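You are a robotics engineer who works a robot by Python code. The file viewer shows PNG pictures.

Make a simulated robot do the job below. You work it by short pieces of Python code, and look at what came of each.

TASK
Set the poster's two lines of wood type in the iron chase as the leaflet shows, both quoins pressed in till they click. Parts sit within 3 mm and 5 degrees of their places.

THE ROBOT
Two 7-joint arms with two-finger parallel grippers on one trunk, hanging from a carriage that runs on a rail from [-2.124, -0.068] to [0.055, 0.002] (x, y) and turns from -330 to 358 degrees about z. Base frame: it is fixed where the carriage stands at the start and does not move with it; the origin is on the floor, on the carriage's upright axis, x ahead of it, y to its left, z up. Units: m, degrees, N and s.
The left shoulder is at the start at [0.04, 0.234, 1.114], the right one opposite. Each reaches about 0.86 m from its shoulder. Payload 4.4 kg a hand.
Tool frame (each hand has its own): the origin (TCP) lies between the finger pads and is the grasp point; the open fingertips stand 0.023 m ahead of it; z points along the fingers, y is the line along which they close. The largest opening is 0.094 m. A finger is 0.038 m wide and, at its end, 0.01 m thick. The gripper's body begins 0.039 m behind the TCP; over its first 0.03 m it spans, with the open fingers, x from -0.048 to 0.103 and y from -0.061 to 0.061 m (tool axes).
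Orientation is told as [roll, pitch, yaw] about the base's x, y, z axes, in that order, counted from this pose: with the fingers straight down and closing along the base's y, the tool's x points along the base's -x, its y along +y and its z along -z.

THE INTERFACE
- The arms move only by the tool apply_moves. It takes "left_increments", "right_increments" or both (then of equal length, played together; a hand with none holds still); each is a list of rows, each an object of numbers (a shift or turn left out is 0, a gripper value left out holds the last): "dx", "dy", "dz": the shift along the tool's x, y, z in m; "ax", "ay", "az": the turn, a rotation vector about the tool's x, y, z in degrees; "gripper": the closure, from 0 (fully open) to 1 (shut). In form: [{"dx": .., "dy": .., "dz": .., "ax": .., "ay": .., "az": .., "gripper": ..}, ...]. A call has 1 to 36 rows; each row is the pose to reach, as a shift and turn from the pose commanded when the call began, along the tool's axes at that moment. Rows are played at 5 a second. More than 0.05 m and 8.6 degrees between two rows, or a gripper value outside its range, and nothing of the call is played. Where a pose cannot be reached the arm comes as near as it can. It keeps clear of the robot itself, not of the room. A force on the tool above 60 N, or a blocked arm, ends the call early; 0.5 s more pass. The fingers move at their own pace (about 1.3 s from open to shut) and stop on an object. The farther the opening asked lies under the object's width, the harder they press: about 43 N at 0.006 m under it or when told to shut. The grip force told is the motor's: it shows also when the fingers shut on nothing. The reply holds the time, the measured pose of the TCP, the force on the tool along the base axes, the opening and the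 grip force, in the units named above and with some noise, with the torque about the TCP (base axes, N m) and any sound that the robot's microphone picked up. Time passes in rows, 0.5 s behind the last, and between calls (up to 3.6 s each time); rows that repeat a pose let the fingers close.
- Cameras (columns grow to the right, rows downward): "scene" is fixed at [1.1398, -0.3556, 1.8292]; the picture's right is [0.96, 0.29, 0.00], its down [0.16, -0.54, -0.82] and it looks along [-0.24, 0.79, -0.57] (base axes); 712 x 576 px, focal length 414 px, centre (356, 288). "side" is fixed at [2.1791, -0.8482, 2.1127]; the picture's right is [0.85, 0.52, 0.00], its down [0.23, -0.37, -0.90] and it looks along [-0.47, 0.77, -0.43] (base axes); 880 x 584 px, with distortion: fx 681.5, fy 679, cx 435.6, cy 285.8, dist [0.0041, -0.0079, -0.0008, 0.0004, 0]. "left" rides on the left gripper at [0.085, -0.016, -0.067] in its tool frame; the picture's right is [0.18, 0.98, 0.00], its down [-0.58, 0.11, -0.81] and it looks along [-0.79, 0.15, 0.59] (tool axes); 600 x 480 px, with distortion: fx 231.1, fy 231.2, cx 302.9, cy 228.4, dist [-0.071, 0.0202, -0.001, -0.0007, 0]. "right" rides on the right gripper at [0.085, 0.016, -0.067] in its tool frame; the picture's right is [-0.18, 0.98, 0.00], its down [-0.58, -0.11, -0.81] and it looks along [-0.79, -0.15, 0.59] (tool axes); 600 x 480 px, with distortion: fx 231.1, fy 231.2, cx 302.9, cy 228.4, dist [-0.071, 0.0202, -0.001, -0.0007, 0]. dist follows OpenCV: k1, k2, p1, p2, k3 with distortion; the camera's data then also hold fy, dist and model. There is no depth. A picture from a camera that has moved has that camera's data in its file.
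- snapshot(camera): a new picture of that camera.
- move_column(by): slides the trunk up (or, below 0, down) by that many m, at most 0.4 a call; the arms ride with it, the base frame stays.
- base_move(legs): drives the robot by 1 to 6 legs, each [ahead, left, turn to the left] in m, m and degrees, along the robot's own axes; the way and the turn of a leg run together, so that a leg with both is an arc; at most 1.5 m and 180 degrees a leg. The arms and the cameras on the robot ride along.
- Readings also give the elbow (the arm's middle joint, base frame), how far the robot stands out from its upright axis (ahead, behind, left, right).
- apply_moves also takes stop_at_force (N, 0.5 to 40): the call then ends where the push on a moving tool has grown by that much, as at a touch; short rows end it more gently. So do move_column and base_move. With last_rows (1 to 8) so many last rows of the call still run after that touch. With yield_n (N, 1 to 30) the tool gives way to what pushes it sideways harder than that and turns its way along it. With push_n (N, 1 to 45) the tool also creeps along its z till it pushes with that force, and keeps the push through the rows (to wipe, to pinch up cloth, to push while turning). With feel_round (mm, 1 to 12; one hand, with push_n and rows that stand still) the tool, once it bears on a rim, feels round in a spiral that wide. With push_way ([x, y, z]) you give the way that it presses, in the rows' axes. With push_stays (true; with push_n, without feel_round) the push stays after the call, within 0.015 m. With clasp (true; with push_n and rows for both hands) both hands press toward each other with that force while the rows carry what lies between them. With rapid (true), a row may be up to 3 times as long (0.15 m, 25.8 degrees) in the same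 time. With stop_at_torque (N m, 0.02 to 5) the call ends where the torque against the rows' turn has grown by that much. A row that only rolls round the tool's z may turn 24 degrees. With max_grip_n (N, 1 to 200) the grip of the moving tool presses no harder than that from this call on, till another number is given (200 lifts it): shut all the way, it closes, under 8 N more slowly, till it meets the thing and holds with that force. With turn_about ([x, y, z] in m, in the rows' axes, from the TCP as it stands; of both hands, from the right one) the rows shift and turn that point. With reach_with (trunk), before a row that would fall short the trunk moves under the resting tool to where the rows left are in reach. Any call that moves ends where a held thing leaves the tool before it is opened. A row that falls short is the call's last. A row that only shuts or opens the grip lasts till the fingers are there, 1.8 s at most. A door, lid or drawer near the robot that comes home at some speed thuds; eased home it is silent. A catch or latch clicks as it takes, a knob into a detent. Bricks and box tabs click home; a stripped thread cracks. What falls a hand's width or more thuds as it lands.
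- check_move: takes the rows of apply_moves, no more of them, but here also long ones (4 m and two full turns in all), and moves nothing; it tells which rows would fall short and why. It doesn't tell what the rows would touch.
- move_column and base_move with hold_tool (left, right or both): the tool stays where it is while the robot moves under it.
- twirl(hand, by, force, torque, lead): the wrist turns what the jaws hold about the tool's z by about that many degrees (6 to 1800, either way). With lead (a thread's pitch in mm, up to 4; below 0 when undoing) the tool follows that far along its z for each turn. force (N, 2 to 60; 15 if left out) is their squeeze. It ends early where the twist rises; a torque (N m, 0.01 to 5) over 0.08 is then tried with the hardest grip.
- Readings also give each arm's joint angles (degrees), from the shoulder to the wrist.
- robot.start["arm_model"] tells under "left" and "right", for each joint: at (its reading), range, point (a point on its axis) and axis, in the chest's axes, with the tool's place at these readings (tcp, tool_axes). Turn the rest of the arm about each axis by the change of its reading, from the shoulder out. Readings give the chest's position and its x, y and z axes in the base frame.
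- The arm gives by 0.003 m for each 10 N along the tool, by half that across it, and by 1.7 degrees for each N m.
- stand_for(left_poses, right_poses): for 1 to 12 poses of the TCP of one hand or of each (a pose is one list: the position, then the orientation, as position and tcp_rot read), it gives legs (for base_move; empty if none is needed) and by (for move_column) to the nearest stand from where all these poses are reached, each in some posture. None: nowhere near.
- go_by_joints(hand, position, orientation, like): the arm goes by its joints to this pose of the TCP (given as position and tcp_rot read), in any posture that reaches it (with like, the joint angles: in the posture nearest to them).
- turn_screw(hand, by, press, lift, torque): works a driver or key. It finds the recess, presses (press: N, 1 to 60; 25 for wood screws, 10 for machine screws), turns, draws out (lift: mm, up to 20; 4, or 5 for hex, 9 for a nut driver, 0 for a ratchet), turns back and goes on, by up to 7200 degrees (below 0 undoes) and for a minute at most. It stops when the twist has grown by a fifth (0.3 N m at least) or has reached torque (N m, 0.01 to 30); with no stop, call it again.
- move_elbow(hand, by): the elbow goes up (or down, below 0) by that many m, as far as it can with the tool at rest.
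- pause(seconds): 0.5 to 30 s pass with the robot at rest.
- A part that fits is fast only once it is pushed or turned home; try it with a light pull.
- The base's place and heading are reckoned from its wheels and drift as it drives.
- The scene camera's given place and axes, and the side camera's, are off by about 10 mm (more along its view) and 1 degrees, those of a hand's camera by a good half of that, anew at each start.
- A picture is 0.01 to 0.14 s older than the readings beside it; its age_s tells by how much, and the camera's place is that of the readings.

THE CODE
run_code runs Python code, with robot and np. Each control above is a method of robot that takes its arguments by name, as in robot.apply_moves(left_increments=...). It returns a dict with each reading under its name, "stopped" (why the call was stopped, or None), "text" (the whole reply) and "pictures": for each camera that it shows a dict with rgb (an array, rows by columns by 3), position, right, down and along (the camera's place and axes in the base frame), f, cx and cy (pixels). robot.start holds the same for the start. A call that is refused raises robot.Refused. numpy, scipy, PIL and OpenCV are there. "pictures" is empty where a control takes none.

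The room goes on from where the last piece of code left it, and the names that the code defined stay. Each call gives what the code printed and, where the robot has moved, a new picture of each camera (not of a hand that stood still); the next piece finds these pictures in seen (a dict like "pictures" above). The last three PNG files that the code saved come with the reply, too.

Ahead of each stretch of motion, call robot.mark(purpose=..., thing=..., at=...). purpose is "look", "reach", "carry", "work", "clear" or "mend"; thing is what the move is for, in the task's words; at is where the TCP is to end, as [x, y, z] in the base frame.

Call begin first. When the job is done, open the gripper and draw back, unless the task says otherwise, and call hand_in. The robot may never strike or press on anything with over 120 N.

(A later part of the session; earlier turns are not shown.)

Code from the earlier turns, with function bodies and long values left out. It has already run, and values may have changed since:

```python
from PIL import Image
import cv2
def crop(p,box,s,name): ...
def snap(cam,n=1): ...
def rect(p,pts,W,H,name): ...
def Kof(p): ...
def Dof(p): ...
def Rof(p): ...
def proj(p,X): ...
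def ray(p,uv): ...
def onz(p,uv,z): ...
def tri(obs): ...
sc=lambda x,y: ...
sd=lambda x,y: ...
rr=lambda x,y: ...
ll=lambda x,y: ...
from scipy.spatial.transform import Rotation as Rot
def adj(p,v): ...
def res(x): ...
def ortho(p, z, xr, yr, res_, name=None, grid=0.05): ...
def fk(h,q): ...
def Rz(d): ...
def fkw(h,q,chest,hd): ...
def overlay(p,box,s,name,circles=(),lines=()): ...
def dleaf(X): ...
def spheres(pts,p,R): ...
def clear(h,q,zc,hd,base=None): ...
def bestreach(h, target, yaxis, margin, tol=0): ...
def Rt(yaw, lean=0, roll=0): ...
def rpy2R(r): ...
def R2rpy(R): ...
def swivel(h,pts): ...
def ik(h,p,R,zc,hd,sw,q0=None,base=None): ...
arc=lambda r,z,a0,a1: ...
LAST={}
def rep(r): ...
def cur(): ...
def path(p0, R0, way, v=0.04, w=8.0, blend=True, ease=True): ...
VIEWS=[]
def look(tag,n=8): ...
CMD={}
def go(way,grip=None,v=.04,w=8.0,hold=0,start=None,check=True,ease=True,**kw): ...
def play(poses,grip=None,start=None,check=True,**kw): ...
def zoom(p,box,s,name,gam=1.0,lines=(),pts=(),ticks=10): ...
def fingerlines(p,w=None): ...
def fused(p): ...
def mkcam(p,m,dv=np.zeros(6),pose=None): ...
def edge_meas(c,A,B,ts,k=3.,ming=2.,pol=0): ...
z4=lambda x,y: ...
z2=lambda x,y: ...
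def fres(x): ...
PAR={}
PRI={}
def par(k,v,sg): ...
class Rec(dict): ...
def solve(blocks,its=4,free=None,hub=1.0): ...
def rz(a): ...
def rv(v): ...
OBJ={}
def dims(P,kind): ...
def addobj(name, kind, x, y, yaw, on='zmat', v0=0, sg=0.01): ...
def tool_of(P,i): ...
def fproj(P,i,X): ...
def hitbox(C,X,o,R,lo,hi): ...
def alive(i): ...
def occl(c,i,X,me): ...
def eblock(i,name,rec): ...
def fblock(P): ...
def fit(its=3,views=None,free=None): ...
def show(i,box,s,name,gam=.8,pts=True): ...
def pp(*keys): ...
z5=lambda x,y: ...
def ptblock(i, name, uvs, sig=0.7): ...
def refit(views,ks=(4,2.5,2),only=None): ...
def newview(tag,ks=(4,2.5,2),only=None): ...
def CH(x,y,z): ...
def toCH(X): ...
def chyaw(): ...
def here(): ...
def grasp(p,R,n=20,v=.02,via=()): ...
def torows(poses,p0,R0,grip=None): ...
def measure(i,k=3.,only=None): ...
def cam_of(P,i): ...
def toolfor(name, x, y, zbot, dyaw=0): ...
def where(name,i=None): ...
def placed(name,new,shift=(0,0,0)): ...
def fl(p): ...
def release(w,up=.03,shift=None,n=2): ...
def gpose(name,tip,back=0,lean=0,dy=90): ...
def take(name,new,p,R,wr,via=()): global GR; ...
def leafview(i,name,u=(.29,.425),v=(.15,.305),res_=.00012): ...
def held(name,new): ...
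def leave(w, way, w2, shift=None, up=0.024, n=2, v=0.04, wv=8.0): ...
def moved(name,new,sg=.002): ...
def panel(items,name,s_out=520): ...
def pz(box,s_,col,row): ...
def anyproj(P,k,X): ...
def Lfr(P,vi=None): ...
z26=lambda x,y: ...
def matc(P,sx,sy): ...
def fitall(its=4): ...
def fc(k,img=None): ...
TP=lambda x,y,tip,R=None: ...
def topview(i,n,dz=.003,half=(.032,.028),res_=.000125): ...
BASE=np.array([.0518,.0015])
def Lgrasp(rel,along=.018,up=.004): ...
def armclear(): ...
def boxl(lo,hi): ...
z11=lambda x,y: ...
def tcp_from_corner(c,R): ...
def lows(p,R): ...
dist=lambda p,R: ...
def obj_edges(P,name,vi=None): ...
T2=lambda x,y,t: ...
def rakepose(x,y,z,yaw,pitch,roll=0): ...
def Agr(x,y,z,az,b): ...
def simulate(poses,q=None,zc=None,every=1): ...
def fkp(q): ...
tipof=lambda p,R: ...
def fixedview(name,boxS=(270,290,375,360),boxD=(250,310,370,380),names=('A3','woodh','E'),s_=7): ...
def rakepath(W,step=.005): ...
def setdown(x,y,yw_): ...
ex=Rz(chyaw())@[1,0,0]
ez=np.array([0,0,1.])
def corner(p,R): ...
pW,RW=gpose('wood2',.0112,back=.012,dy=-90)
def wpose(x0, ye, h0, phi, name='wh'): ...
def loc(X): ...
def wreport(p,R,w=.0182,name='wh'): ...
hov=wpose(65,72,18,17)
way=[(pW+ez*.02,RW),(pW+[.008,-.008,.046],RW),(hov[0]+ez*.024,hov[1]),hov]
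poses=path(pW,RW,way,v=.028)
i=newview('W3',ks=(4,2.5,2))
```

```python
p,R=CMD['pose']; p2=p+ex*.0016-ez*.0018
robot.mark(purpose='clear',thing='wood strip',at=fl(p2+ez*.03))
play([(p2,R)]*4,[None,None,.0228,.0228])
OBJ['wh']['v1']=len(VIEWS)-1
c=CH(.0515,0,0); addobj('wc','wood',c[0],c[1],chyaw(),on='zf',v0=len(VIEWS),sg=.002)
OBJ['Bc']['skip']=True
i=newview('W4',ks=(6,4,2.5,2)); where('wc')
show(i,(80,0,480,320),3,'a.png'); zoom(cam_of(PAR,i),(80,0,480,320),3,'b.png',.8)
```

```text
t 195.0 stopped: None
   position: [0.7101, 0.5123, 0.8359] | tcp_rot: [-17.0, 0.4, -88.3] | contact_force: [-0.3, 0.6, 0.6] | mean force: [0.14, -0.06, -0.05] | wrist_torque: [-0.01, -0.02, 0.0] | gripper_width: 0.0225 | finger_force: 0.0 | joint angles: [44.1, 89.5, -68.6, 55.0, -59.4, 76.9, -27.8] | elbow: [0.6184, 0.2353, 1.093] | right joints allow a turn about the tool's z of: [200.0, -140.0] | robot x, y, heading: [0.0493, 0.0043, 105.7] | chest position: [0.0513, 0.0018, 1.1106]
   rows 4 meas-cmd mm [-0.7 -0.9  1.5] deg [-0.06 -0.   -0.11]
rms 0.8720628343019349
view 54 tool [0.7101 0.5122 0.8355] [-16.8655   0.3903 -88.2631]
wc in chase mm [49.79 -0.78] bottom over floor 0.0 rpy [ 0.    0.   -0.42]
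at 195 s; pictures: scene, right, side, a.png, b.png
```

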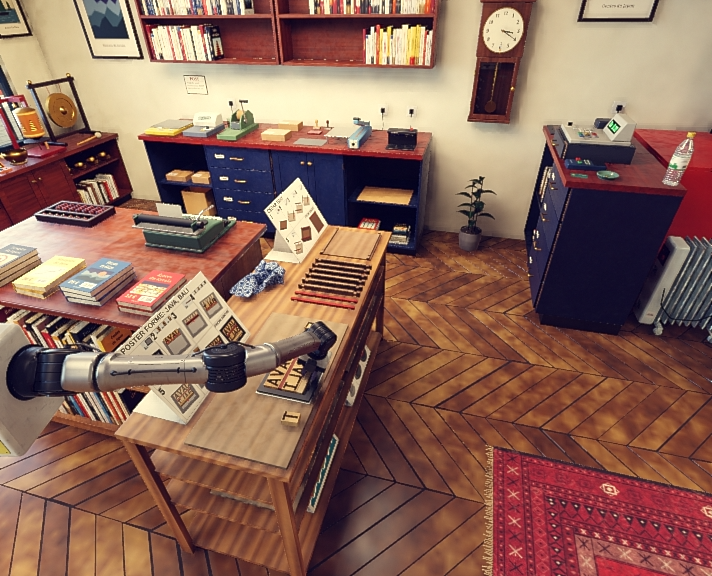

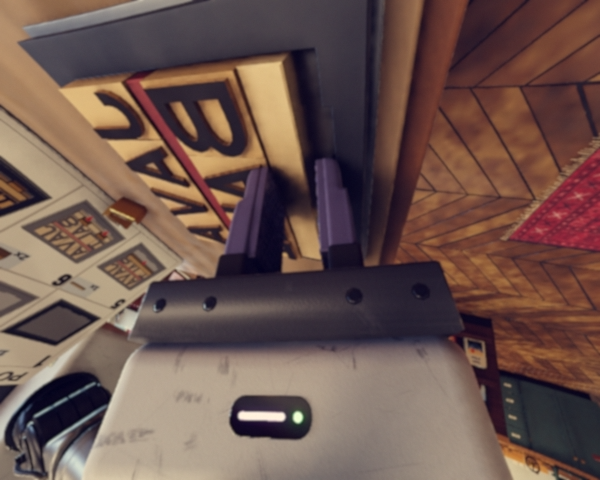

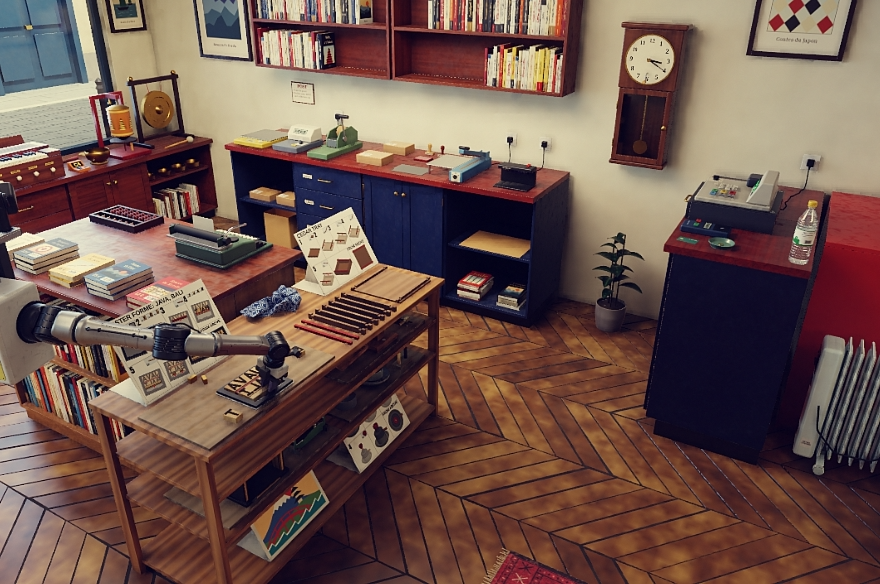

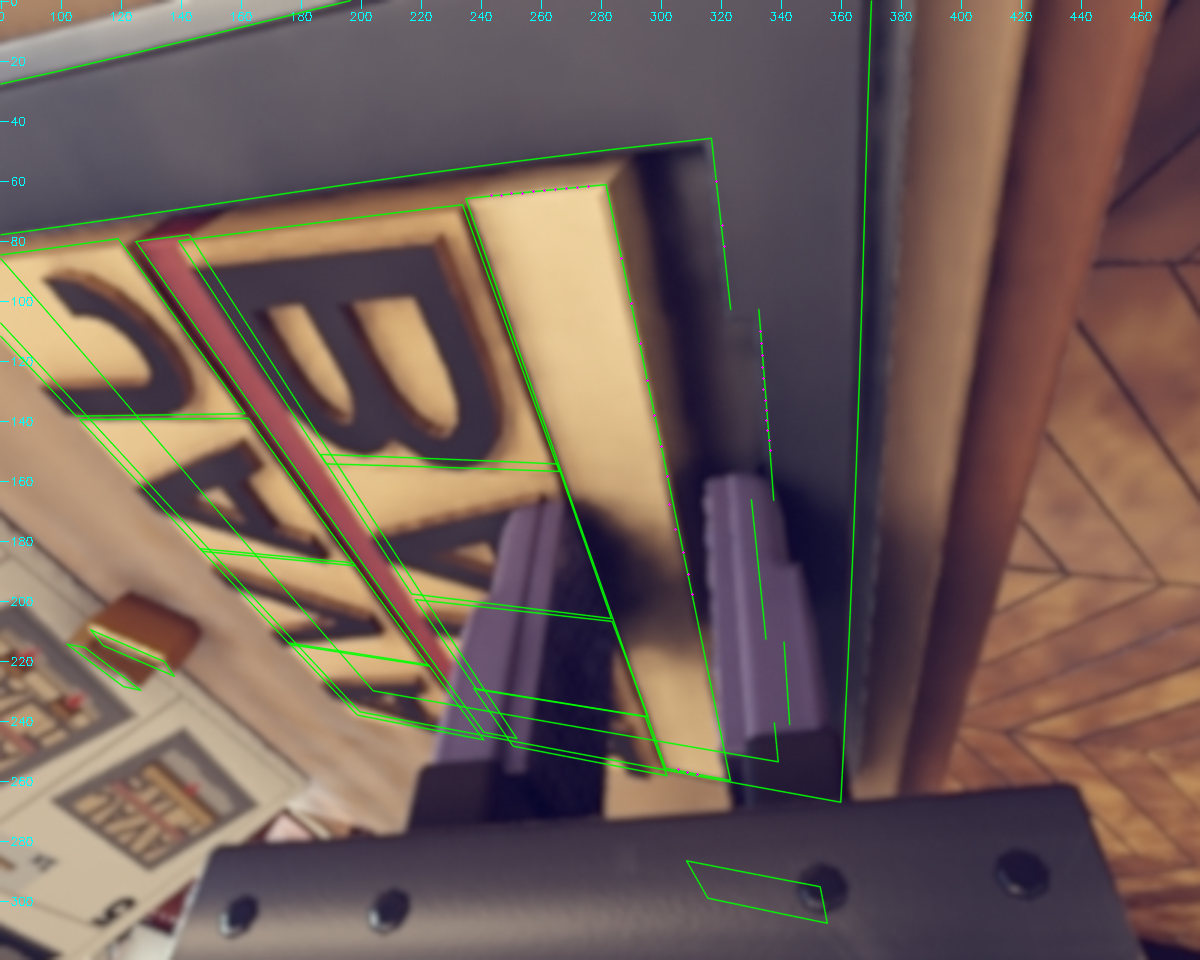

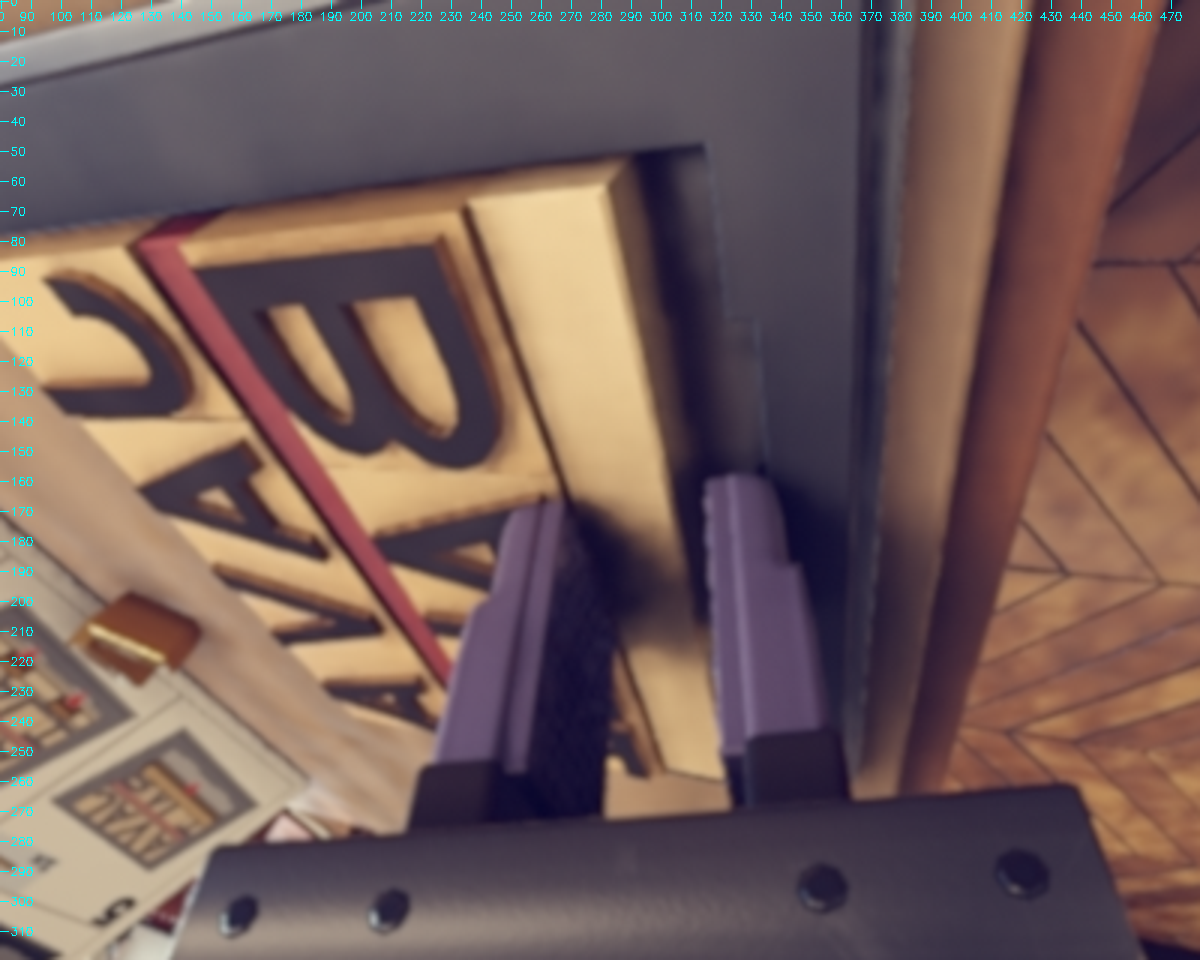

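```python
res=[]
for i in range(len(VIEWS)):
    c=cam_of(PAR,i); X=np.r_[PAR['oq2'][:2],.80]; d=X-c['position']
    if d@c['along']>0.02:
        uv=proj(c,X[None])[0]
        if 10<uv[0]<590 and 10<uv[1]<470 and not (130<uv[0]<460 and uv[1]>270): res.append((round(np.linalg.norm(d),3),i,VIEWS[i]['tag'],np.round(uv)))
res.sort(key=lambda r:r[0]); print(res[:14])
tiles=[]
for d,i,t,uv in res[:12]:
    c=cam_of(PAR,i); uv=proj(c,np.r_[(PAR['oq2'][:2]+PAR['oq1'][:2])/2,.80][None])[0].astype(int)
    zoom(c,(uv[0]-45,uv[1]-40,uv[0]+45,uv[1]+40),4,'t1.jpg',.8,ticks=0); im=np.array(Image.open('t1.jpg')); cv2.putText(im,str(i),(5,20),0,.7,(0,255,0),2); tiles.append(im)
Image.fromarray(np.vstack([np.hstack(tiles[k:k+4]) for k in (0,4,8)])).save('a.png')
pp('dq','oq1','oq2'); print([k for k in PAR if not k[1:].isdigit()])
```

```text
[(np.float64(0.161), 18, 'J close', array([417., 147.])), (np.float64(0.17), 12, 'A1 down', array([555., 142.])), (np.float64(0.187), 11, 'A1 over slot', array([524., 119.])), (np.float64(0.222), 5, 'V over slot', array([551.,  99.])), (np.float64(0.264), 8, 'V over slot', array([366., 250.])), (np.float64(0.277), 42, 'A3down', array([ 77., 320.])), (np.float64(0.296), 41, 'hovA3', array([110., 310.])), (np.float64(0.306), 45, 'preB', array([243., 263.])), (np.float64(0.32), 44, 'A3pushed', array([ 39., 327.])), (np.float64(0.324), 46, 'hovB', array([163., 262.])), (np.float64(0.331), 53, 'W3', array([133., 209.])), (np.float64(0.332), 54, 'W4', array([131., 209.])), (np.float64(0.337), 43, 'A3hop', array([ 24., 331.])), (np.float64(0.337), 52, 'W2', array([132., 206.]))]
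dq [11.83 29.54 20.64] +- [0.06 0.1  0.1 ]
oq1 [438.48 415.63   2.39] +- [0.33 0.29 0.82]
oq2 [476.6  434.25  63.15] +- [0.25 0.24 0.25]
['M', 'F', 'zmat', 'h', 'len', 'wA', 'wV', 'wB', 'wI', 'wJ', 'wL', 'wT', 'wE', 'dred', 'dwood', 'dq', 'chase', 'cin', 'cw', 'zc', 'zf', 'notch', 'oV', 'oI', 'oB', 'oT', 'oA1', 'oJ', 'oA2', 'oE', 'ored', 'owood', 'oq1', 'oq2', 'gVh', 'oV2', 'oVc', 'gA1h', 'oA1c', 'gA2h', 'oVc2', 'oA1c2', 'oVc3', 'oA1c3', 'oA2c', 'gJh', 'cS', 'cD', 'cL', 'cL2', 'Lp', 'ztab', 'oA3', 'mat', 'oJc', 'gredh', 'oredc', 'oA1c3x', 'oVc3x', 'oA2cx', 'oJcx', 'gIh', 'oIc', 'gLh', 'oL2', 'gL2h', 'cwb', 'oLc', 'gwoodh', 'oA3b', 'oA3c', 'owood2', 'gA3h', 'oA3p', 'oA3q', 'gBh', 'oA3r', 'oBc', 'gwh', 'owc']
at 195 s; pictures: a.png
```

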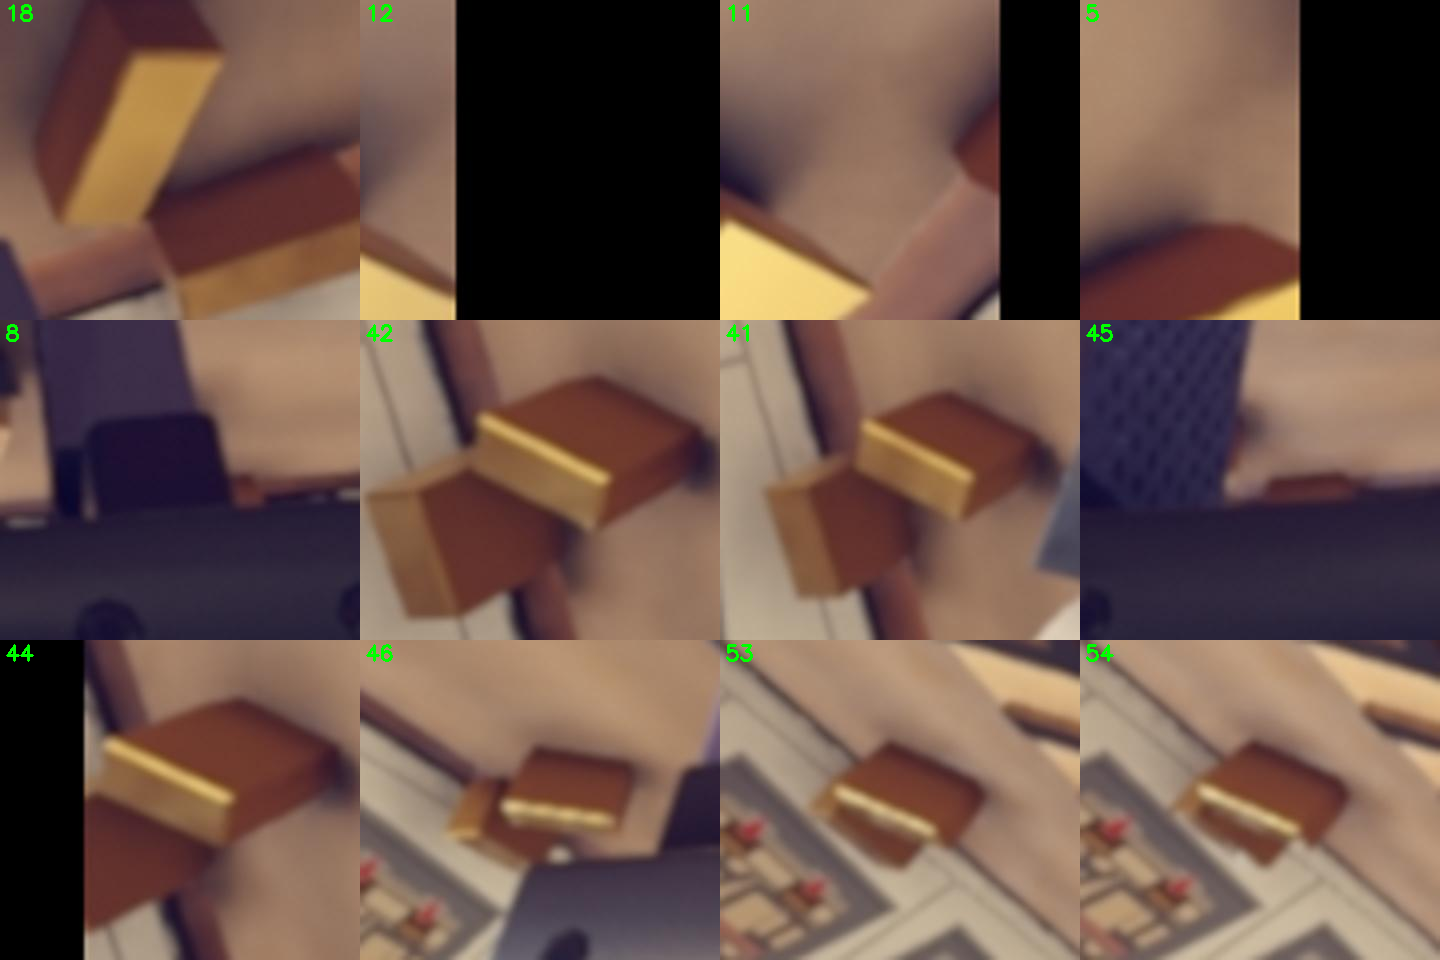

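```python
p,R=here()
pQ,RQ=gpose('q2',.012,back=.0138,dy=180); print(pQ,R2rpy(RQ))
way=[(p+ez*.024+ex*.004,R),(pQ+ez*.032,RQ)]
poses=path(p,R,way,v=.03); q=simulate(poses,every=3); simulate(path(*way[-1],[(pQ,RQ)]),q,every=5)
robot.mark(purpose='reach',thing='quoin',at=fl(pQ))
play(poses,[None,None]+[.042]*(len(poses)-2),(p,R)); armclear()
i=newview('preQ2',ks=(5,4,2.5,2)); pp('oq2','oq1','dq','notch')
show(i,(150,40,450,280),4,'a.png')
```

```text
[0.4828 0.4466 0.8265] [   0.        0.     -116.8535]
0 [ 45  90 -67  55 -61  79 -27] 0.6497 leaf 0.085 finger 0.8273 camera 0.8996 block 0.8864
3 [ 43 100 -69  82 -66  67  -1] 0.5705 leaf 0.086 finger 0.8365 camera 0.9109 block 0.8979
6 [ 41 103 -66 103 -79  61  31] 0.4868 leaf 0.086 finger 0.8357 camera 0.9133 block 0.8984
9 [ 39 102 -63 117 -92  65  60] 0.4216 leaf 0.060 finger 0.8355 camera 0.9162 block 0.8976
10 [ 39 101 -62 118 -93  66  63] 0.416 leaf 0.053 finger 0.8355 camera 0.9165 block 0.8975
0 [ 38 100 -63 118 -94  64  63] 0.419 leaf 0.047 finger 0.8227 camera 0.9037 block 0.8847
2 [ 37  99 -65 117 -96  62  63] 0.4242 leaf 0.037 finger 0.8035 camera 0.8845 block 0.8655
t 197.8 stopped: None
   position: [0.4855, 0.4466, 0.8585] | tcp_rot: [-0.4, 0.1, -116.8] | contact_force: [-0.1, -0.1, 0.6] | wrist_torque: [0.02, -0.01, 0.03] | gripper_width: 0.0417 | finger_force: 0.0 | joint angles: [41.7, 101.4, -64.8, 118.0, -92.9, 65.8, 61.9] | elbow: [0.6284, 0.1867, 1.1513] | right joints allow a turn about the tool's z of: [110.0, -230.0] | robot x, y, heading: [0.0493, 0.0043, 105.7] | chest position: [0.0514, 0.0018, 1.1106]
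   rows 11 meas-cmd mm [ 2.7  0.  -0. ] deg [0.27 0.31 0.05]
leaflet clearance 0.040 swivel 69 reach 0.416
rms 0.8754452275914008
view 55 tool [0.4851 0.4476 0.8588] [  -0.3633    0.1849 -116.8344]
oq2 [476.58 434.26  63.21] +- [0.25 0.24 0.25]
oq1 [438.59 415.51   1.95] +- [0.31 0.28 0.7 ]
dq [11.92 29.57 20.55] +- [0.06 0.1  0.1 ]
notch [35.84 16.6   3.98] +- [3.97 3.99 0.02]
at 198 s; pictures: scene, right, side, a.png
```

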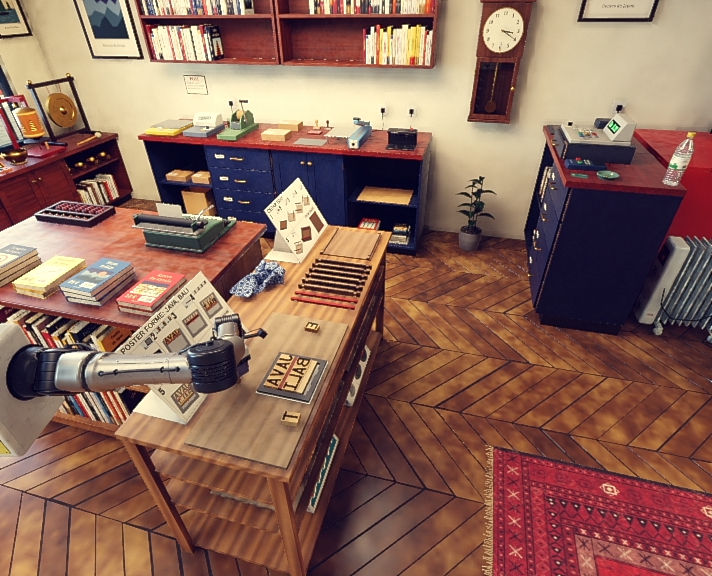

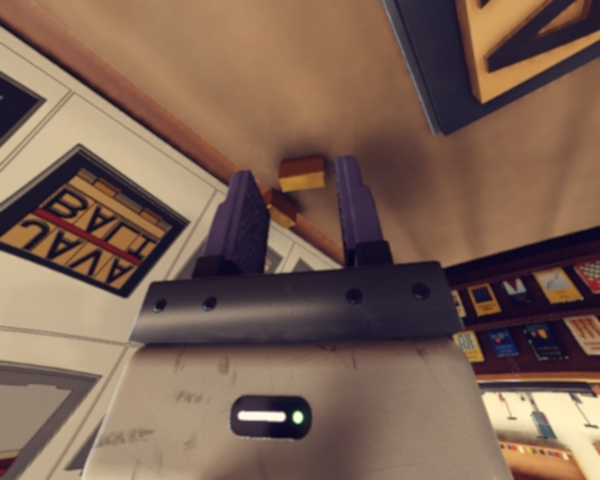

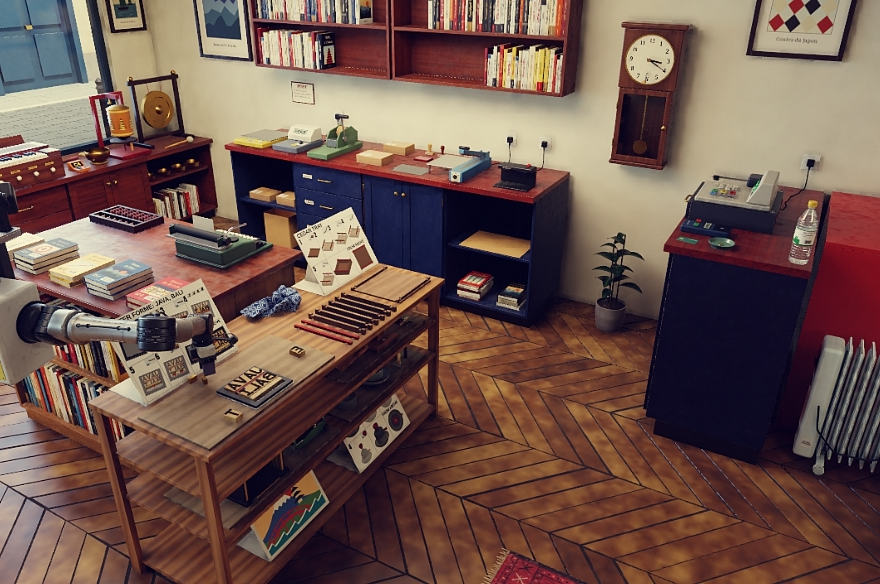

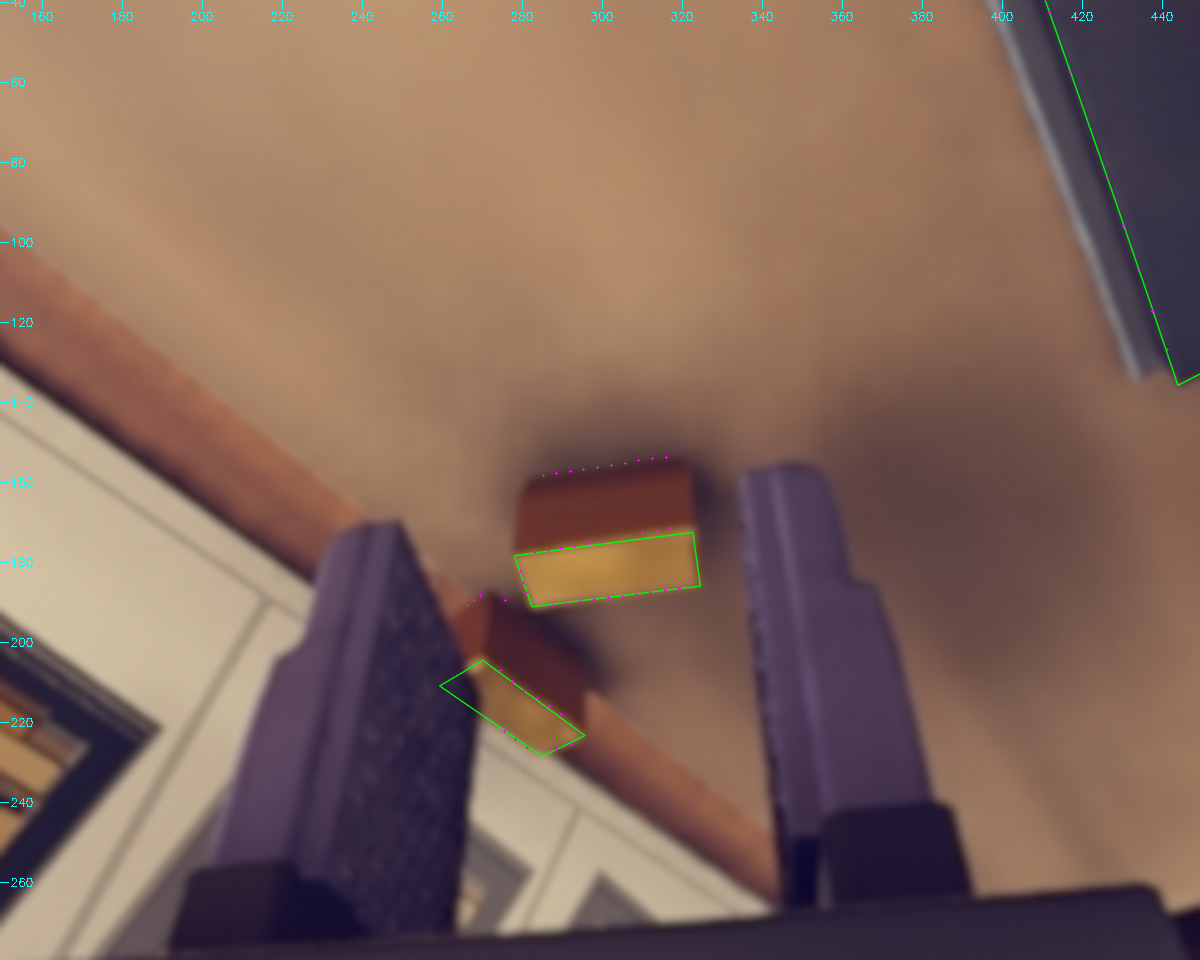

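```python
q=LAST['right_joint angles']; zc=LAST['chest position'][2]
print(np.round(clear('right',q,zc,105.7),3))
pQ,RQ=gpose('q2',.012,back=.0138,dy=180)
q2_=simulate(path(*here(),[(pQ,RQ)]),every=5); print(np.round(clear('right',q2_,zc,105.7),3)); print(np.round(fkw('right',q2_,np.r_[BASE,zc],105.7)[0],3))
p1,R1=gpose('q1',.012,back=.0138,dy=180)
q1_=simulate(path(*here(),[(p1,R1)]),every=50); print(np.round(clear('right',q1_,zc,105.7),3)); print(np.round(fkw('right',q1_,np.r_[BASE,zc],105.7)[0],3))
zoom(cam_of(PAR,55),(0,130,200,310),6,'a.png',.8,ticks=0)
zoom(fc('S',snap('scene',6)),(90,250,350,440),5,'b.png',.9,ticks=0); zoom(fc('D',snap('side',6)),(60,260,320,440),5,'c.png',.9,ticks=0)
```

```text
[0.125 0.106 0.094 0.086 0.09  0.099 0.111 0.125 0.125 0.142 0.167 0.187 0.204 0.221 0.239 0.258 0.272 0.287 0.297 0.312 0.312 0.302 0.294 0.284 0.273 0.273
 0.263 0.251 0.236 0.218 0.201 0.18  0.157 0.134 0.134 0.124 0.111 0.149 0.056 0.2   0.15  0.227 0.177 0.145 0.129 0.056 0.04 ]
0 [ 41 100 -66 117 -94  65  62] 0.4199 leaf 0.048 finger 0.8228 camera 0.9040 block 0.8848
2 [ 40  99 -67 117 -96  63  63] 0.4242 leaf 0.037 finger 0.8035 camera 0.8845 block 0.8655
[0.125 0.106 0.094 0.086 0.089 0.096 0.108 0.121 0.121 0.138 0.161 0.181 0.197 0.214 0.232 0.25  0.264 0.278 0.287 0.302 0.302 0.292 0.283 0.273 0.261 0.261
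 0.251 0.237 0.221 0.203 0.184 0.163 0.139 0.116 0.116 0.105 0.092 0.132 0.037 0.181 0.131 0.208 0.158 0.134 0.116 0.038 0.022]
[[0.196 0.084 1.111]
 [0.267 0.103 1.111]
 [0.377 0.123 1.124]
 [0.63  0.197 1.14 ]
 [0.6   0.288 1.089]
 [0.483 0.446 0.989]
 [0.483 0.446 0.934]]
0 [ 42 101 -65 118 -93  66  66] 0.4154 leaf 0.052 finger 0.8338 camera 0.9150 block 0.8957
9 [  40  100  -69  125 -100   62  133] 0.3843 leaf 0.034 finger 0.8035 camera 0.8845 block 0.8655
[0.125 0.106 0.094 0.086 0.089 0.097 0.109 0.123 0.123 0.14  0.164 0.184 0.2   0.217 0.235 0.253 0.267 0.281 0.291 0.306 0.306 0.293 0.281 0.268 0.253 0.253
 0.24  0.224 0.206 0.185 0.164 0.14  0.114 0.088 0.088 0.078 0.065 0.036 0.034 0.168 0.167 0.202 0.202 0.065 0.031 0.064 0.03 ]
[[0.196 0.084 1.111]
 [0.267 0.103 1.111]
 [0.377 0.121 1.125]
 [0.631 0.191 1.145]
 [0.59  0.276 1.091]
 [0.452 0.416 0.989]
 [0.452 0.416 0.934]]
at 198 s; pictures: a.png, b.png, c.png
```

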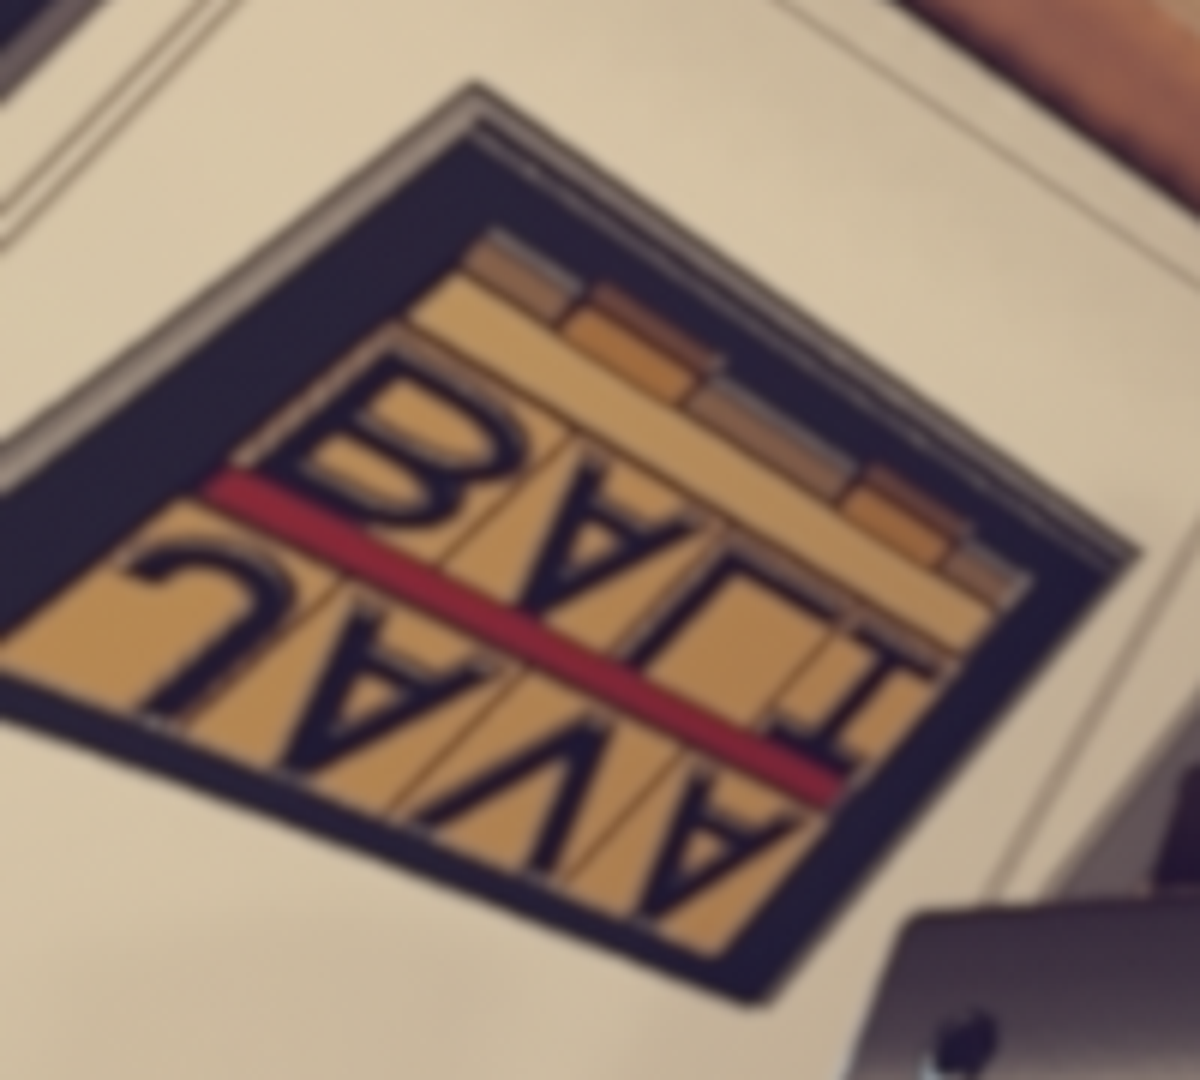

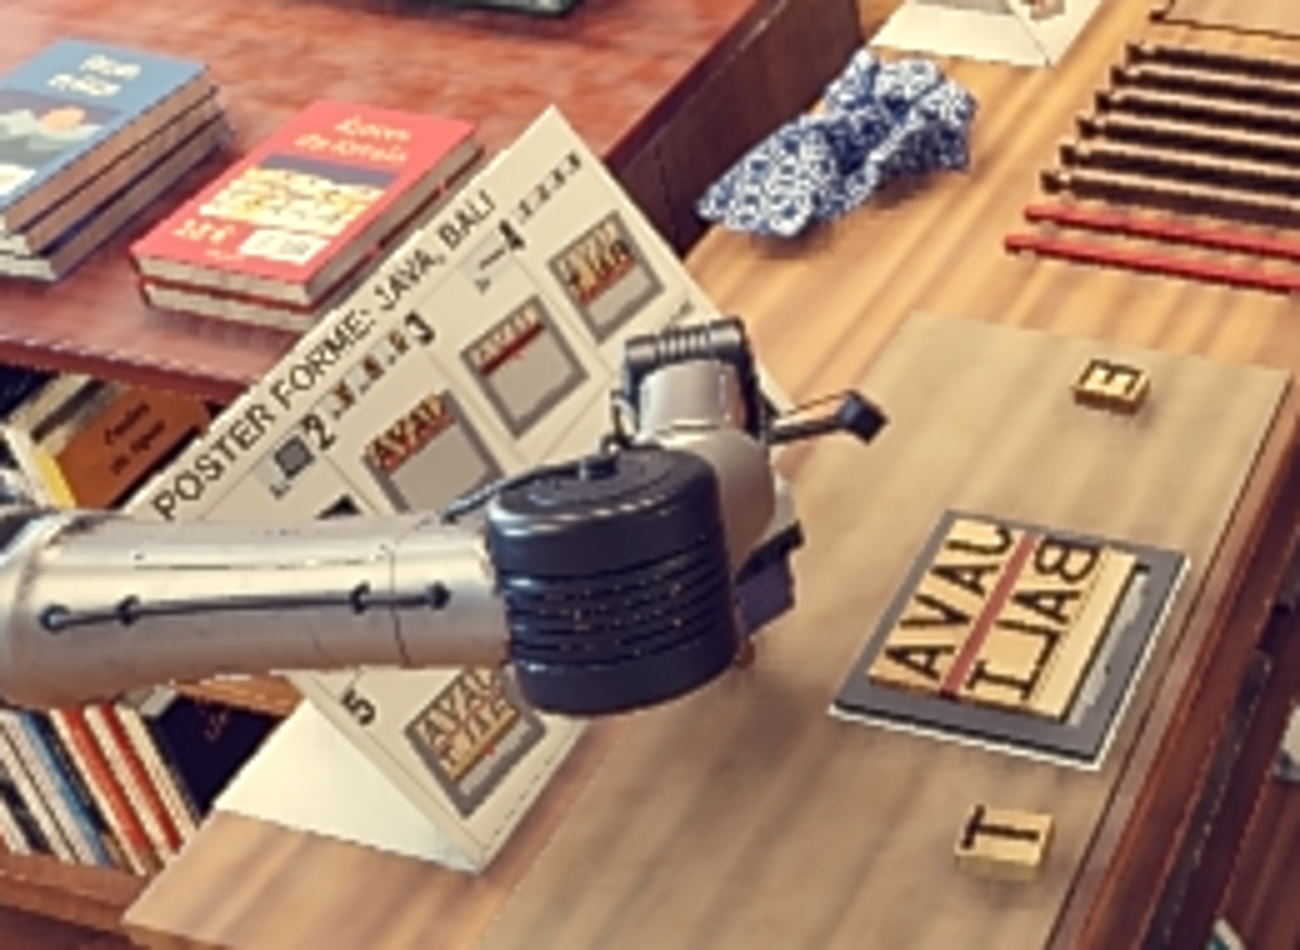

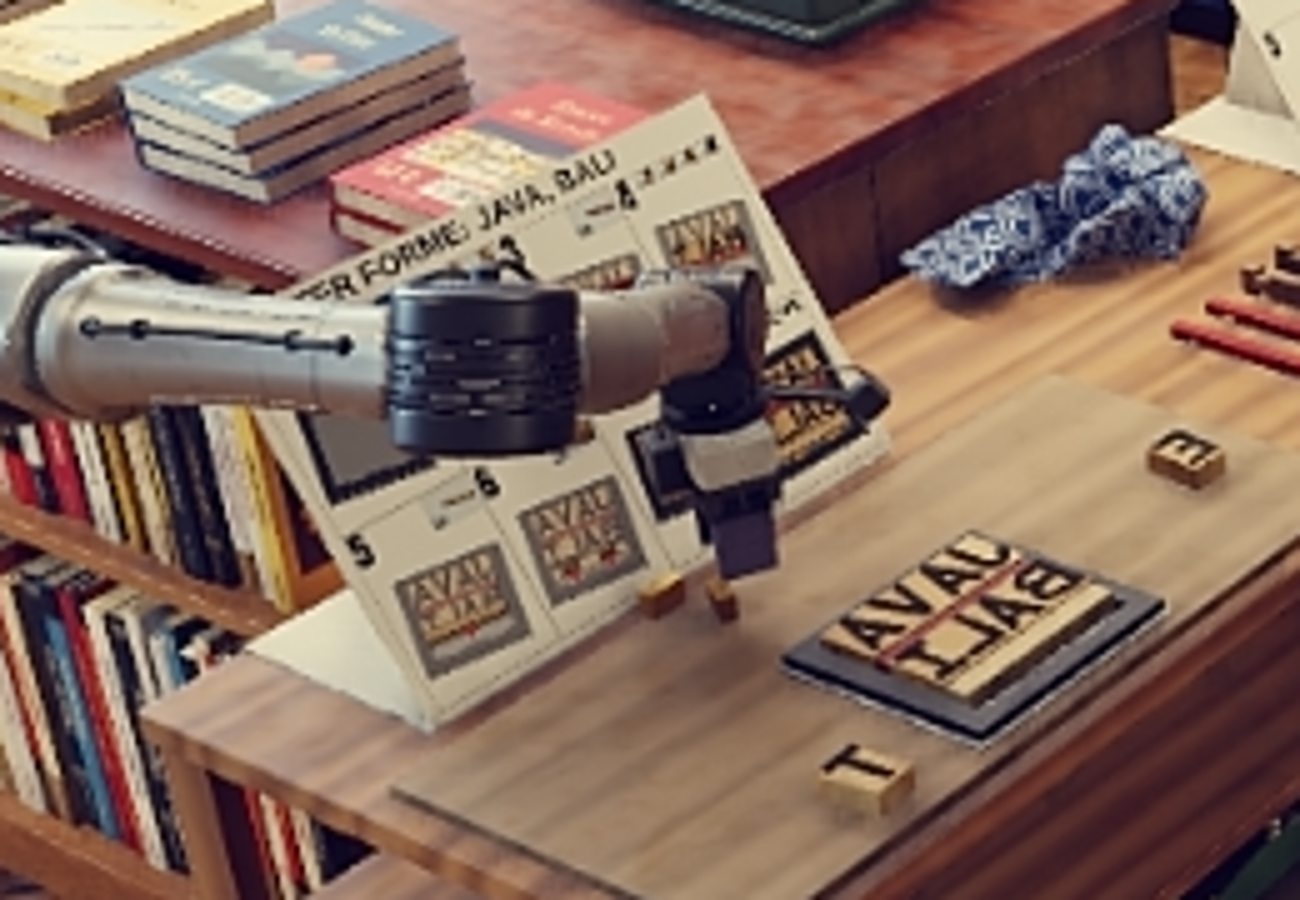

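```python
def rect(i,xr,yr,z,s=8,gam=.7,grid=True):
    c=cam_of(PAR,i) if isinstance(i,(int,np.integer)) else i
    xs=np.arange(xr[0],xr[1],1/s); ys=np.arange(yr[0],yr[1],1/s); Y,X=np.meshgrid(ys,xs)
    P=np.c_[X.ravel()/1e3,Y.ravel()/1e3,0*X.ravel()]@rz(PAR['chase'][2]).T+[PAR['chase'][0],PAR['chase'][1],z]
    uv=proj(c,P).astype(np.float32); uv[((P-c['position'])@c['along'])<.02]=-10
    im=cv2.remap(np.asarray(c['rgb'],np.float32),uv[:,0].reshape(X.shape),uv[:,1].reshape(X.shape),cv2.INTER_CUBIC)
    im=np.ascontiguousarray((255*(np.clip(im,0,255)/255)**gam).astype(np.uint8))
    if grid:
        for y in range(int(np.ceil(yr[0]/10))*10,int(yr[1]),10):
            u=int((y-yr[0])*s); cv2.line(im,(u,0),(u,12),(0,255,255),1); cv2.putText(im,str(y),(u-10,24),0,.4,(0,255,255),1); cv2.line(im,(u,im.shape[0]-12),(u,im.shape[0]),(0,255,255),1)
        for x in range(int(np.ceil(xr[0]/10))*10,int(xr[1]),10):
            v=int((x-xr[0])*s); cv2.line(im,(0,v),(12,v),(0,255,255),1); cv2.putText(im,str(x),(14,v+4),0,.4,(0,255,255),1)
    return im
cand=[]
for i in range(len(VIEWS)):
    c=cam_of(PAR,i); l=loc(c['position']); cand.append((i,VIEWS[i]['tag'],l.round().tolist(),round(R2rpy(VIEWS[i]['Rt'])[2])))
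print([c for c in cand if abs(c[2][0]-70)<120 and abs(c[2][1])<160])
ims=[]
for i in (26,27,28,31,32,33,43,44):
    im=rect(i,(62,82),(-80,80),PAR['zc'][0]); cv2.putText(im,str(i),(600,150),0,.7,(0,255,0),2); ims.append(im)
Image.fromarray(np.vstack(ims)).save('a.png')
```

```text
Traceback (most recent call last):
  File "code85", line 16, in <module>
    c=cam_of(PAR,i); l=loc(c['position']); cand.append((i,VIEWS[i]['tag'],l.round().tolist(),round(R2rpy(VIEWS[i]['Rt'])[2])))
                                                          ~~~~~~~~^^^^^^^
KeyError: 'tag'
at 198 s; pictures: none, as the robot has not moved
```

```python
cand=[]
for i in range(len(VIEWS)):
    c=cam_of(PAR,i); l=loc(c['position']); cand.append((i,VIEWS[i].get('tag'),l.round().tolist(),round(R2rpy(VIEWS[i]['Rt'])[2])))
print([c for c in cand if abs(c[2][0]-70)<120 and abs(c[2][1])<160])
ims=[]
for i in (26,27,28,31,32,33,43,44):
    im=rect(i,(62,82),(-80,80),PAR['zc'][0]); cv2.putText(im,str(i),(600,150),0,.7,(0,255,0),2); ims.append(im)
Image.fromarray(np.vstack(ims)).save('a.png')
```

```text
[(8, 'V over slot', [53.0, -33.0, 135.0], -178), (9, 'V down', [44.0, -34.0, 96.0], -178), (14, 'A2 on the way', [-31.0, 84.0, 147.0], 142), (22, 'red over', [-15.0, -91.0, 113.0], 92), (23, 'red down', [-15.0, -92.0, 96.0], 92), (24, 'red pushed', [-9.0, -90.0, 96.0], 92), (31, 'L over', [110.0, -25.0, 122.0], -178), (32, 'L down', [107.0, -30.0, 99.0], -178), (33, 'L pushed', [105.0, 1.0, 97.0], -178), (41, 'hovA3', [48.0, 26.0, 179.0], -88), (42, 'A3down', [48.0, 19.0, 149.0], -88), (43, 'A3hop', [114.0, 30.0, 153.0], -88), (44, 'A3pushed', [96.0, 26.0, 152.0], -88), (46, 'hovB', [37.0, 149.0, 132.0], -89), (47, 'Bside', [36.0, 142.0, 114.0], -88), (48, 'Bin', [35.0, 143.0, 110.0], -88), (49, 'Brel',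 [35.0, 143.0, 110.0], -88), (51, 'hovW', [102.0, 99.0, 114.0], -88), (52, 'W2', [103.0, 99.0, 108.0], -88), (53, 'W3', [98.0, 99.0, 104.0], -88), (54, 'W4', [99.0, 98.0, 103.0], -88)]
at 198 s; pictures: a.png
```

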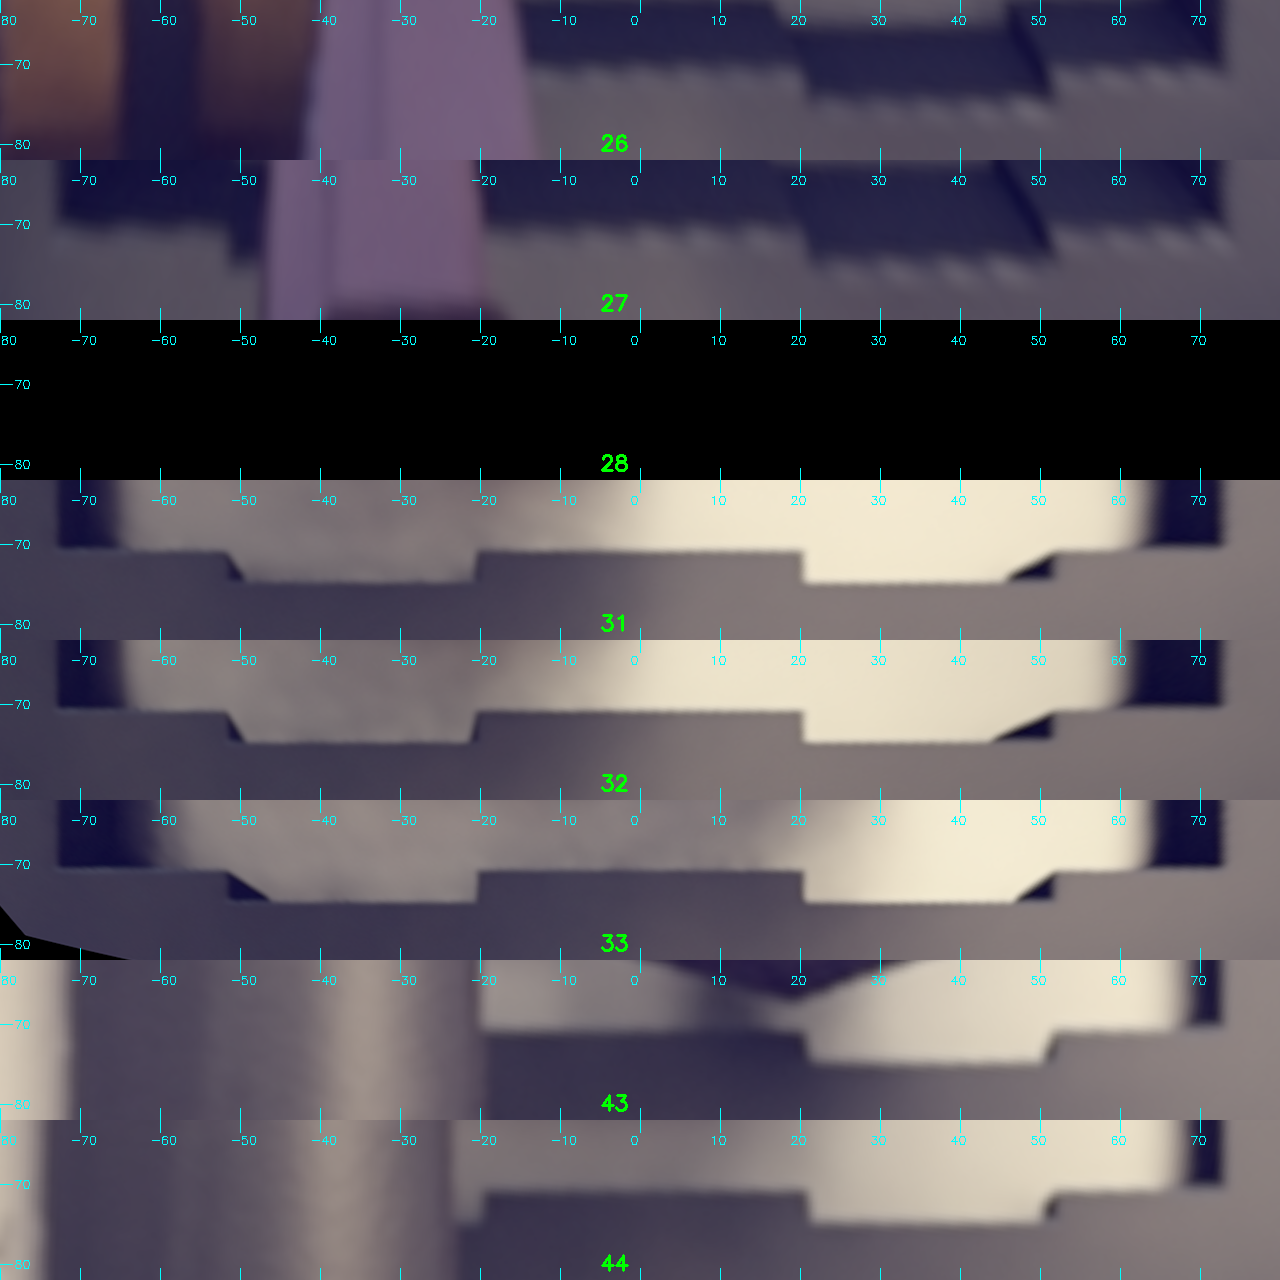

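```python
PAR['notch'][:2]=[.036,.0156]; PRI['notch'][0][:2]=[.036,.0156]; PRI['notch'][1][:2]=[1e-4,1e-4]
pQ,RQ=gpose('q2',.0118,back=.0135,dy=180)
take('q2','q2h',pQ,RQ,(.026,.033))
zf=PAR['zf'][0]
pT,RT=toolfor('q2h',.068,.036,zf+.021); print(pT,R2rpy(RT))
robot.mark(purpose='carry',thing='quoin',at=fl(toolfor('q2h',.068,.036,zf+.003)[0]))
way=[(pQ+ez*.02,RQ),(pQ+[.01,.004,.046],RQ),(pT+ez*.022,RT),(pT,RT)]
poses=path(pQ,RQ,way,v=.028); q=simulate(poses,every=3)
play(poses)
i=newview('hovQ2',ks=(6,4,2.5,2)); where('q2h'); where('wc'); pp('gq2h')
show(i,(100,60,500,300),3.2,'a.png')
```

```text
t 199.8 stopped: None
   position: [0.4829, 0.4461, 0.8266] | tcp_rot: [-0.1, -0.3, -116.7] | contact_force: [-0.6, -0.8, 0.1] | mean force: [0.16, -0.15, -0.05] | wrist_torque: [0.0, 0.0, 0.04] | gripper_width: 0.029 | finger_force: 43.1 | joint angles: [39.5, 98.9, -67.0, 116.7, -95.9, 62.8, 63.3] | elbow: [0.6281, 0.197, 1.1385] | right joints allow a turn about the tool's z of: [100.0, -230.0] | robot x, y, heading: [0.0493, 0.0043, 105.7] | chest position: [0.0514, 0.0018, 1.1106]
   rows 6 meas-cmd mm [ 0.2 -0.2  0.3] deg [-0.22  0.22  0.09]
[0.7297 0.5396 0.8502] [   0.        0.     -178.2102]
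0 [ 40 100 -66 117 -95  64  63] 0.4203 leaf 0.043 finger 0.8164 camera 0.8974 block 0.8784
3 [ 42 102 -64 110 -88  67  62] 0.4564 leaf 0.086 finger 0.8493 camera 0.9303 block 0.9113
6 [ 42 100 -64  94 -83  69  67] 0.5229 leaf 0.086 finger 0.8493 camera 0.9303 block 0.9113
9 [ 43  95 -62  76 -81  73  71] 0.5923 leaf 0.086 finger 0.8492 camera 0.9302 block 0.9112
12 [ 44  88 -60  58 -83  76  73] 0.6431 leaf 0.084 finger 0.8337 camera 0.9147 block 0.8957
13 [ 44  88 -60  58 -83  75  73] 0.6441 leaf 0.084 finger 0.8272 camera 0.9082 block 0.8892
t 203.1 stopped: None
   position: [0.7285, 0.5391, 0.8492] | tcp_rot: [0.2, 0.0, -178.3] | contact_force: [-0.5, 0.0, 0.2] | wrist_torque: [0.01, 0.0, -0.01] | gripper_width: 0.029 | finger_force: 43.4 | joint angles: [44.0, 88.1, -61.0, 58.4, -82.2, 75.1, 73.0] | elbow: [0.6141, 0.2451, 1.0944] | right joints allow a turn about the tool's z of: [90.0, -240.0] | robot x, y, heading: [0.0493, 0.0043, 105.7] | chest position: [0.0514, 0.0019, 1.111]
   rows 14 meas-cmd mm [-1.2 -0.5 -1. ] deg [-0.2  -0.01 -0.09]
rms 0.8771088247898617
view 56 tool [0.7285 0.5379 0.8496] [   0.1603    0.0512 -178.2102]
q2h in chase mm [67.69 34.29] bottom over floor 20.43 rpy [-0.14  0.11  0.02]
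wc in chase mm [50.29  0.12] bottom over floor 0.0 rpy [0.   0.   0.11]
gq2h [ 0.98 -0.   -0.04  0.35 -2.87 -0.25] +- [0.6  0.3  0.52 2.94 5.46 2.95]
at 203 s; pictures: scene, right, side, a.png
```

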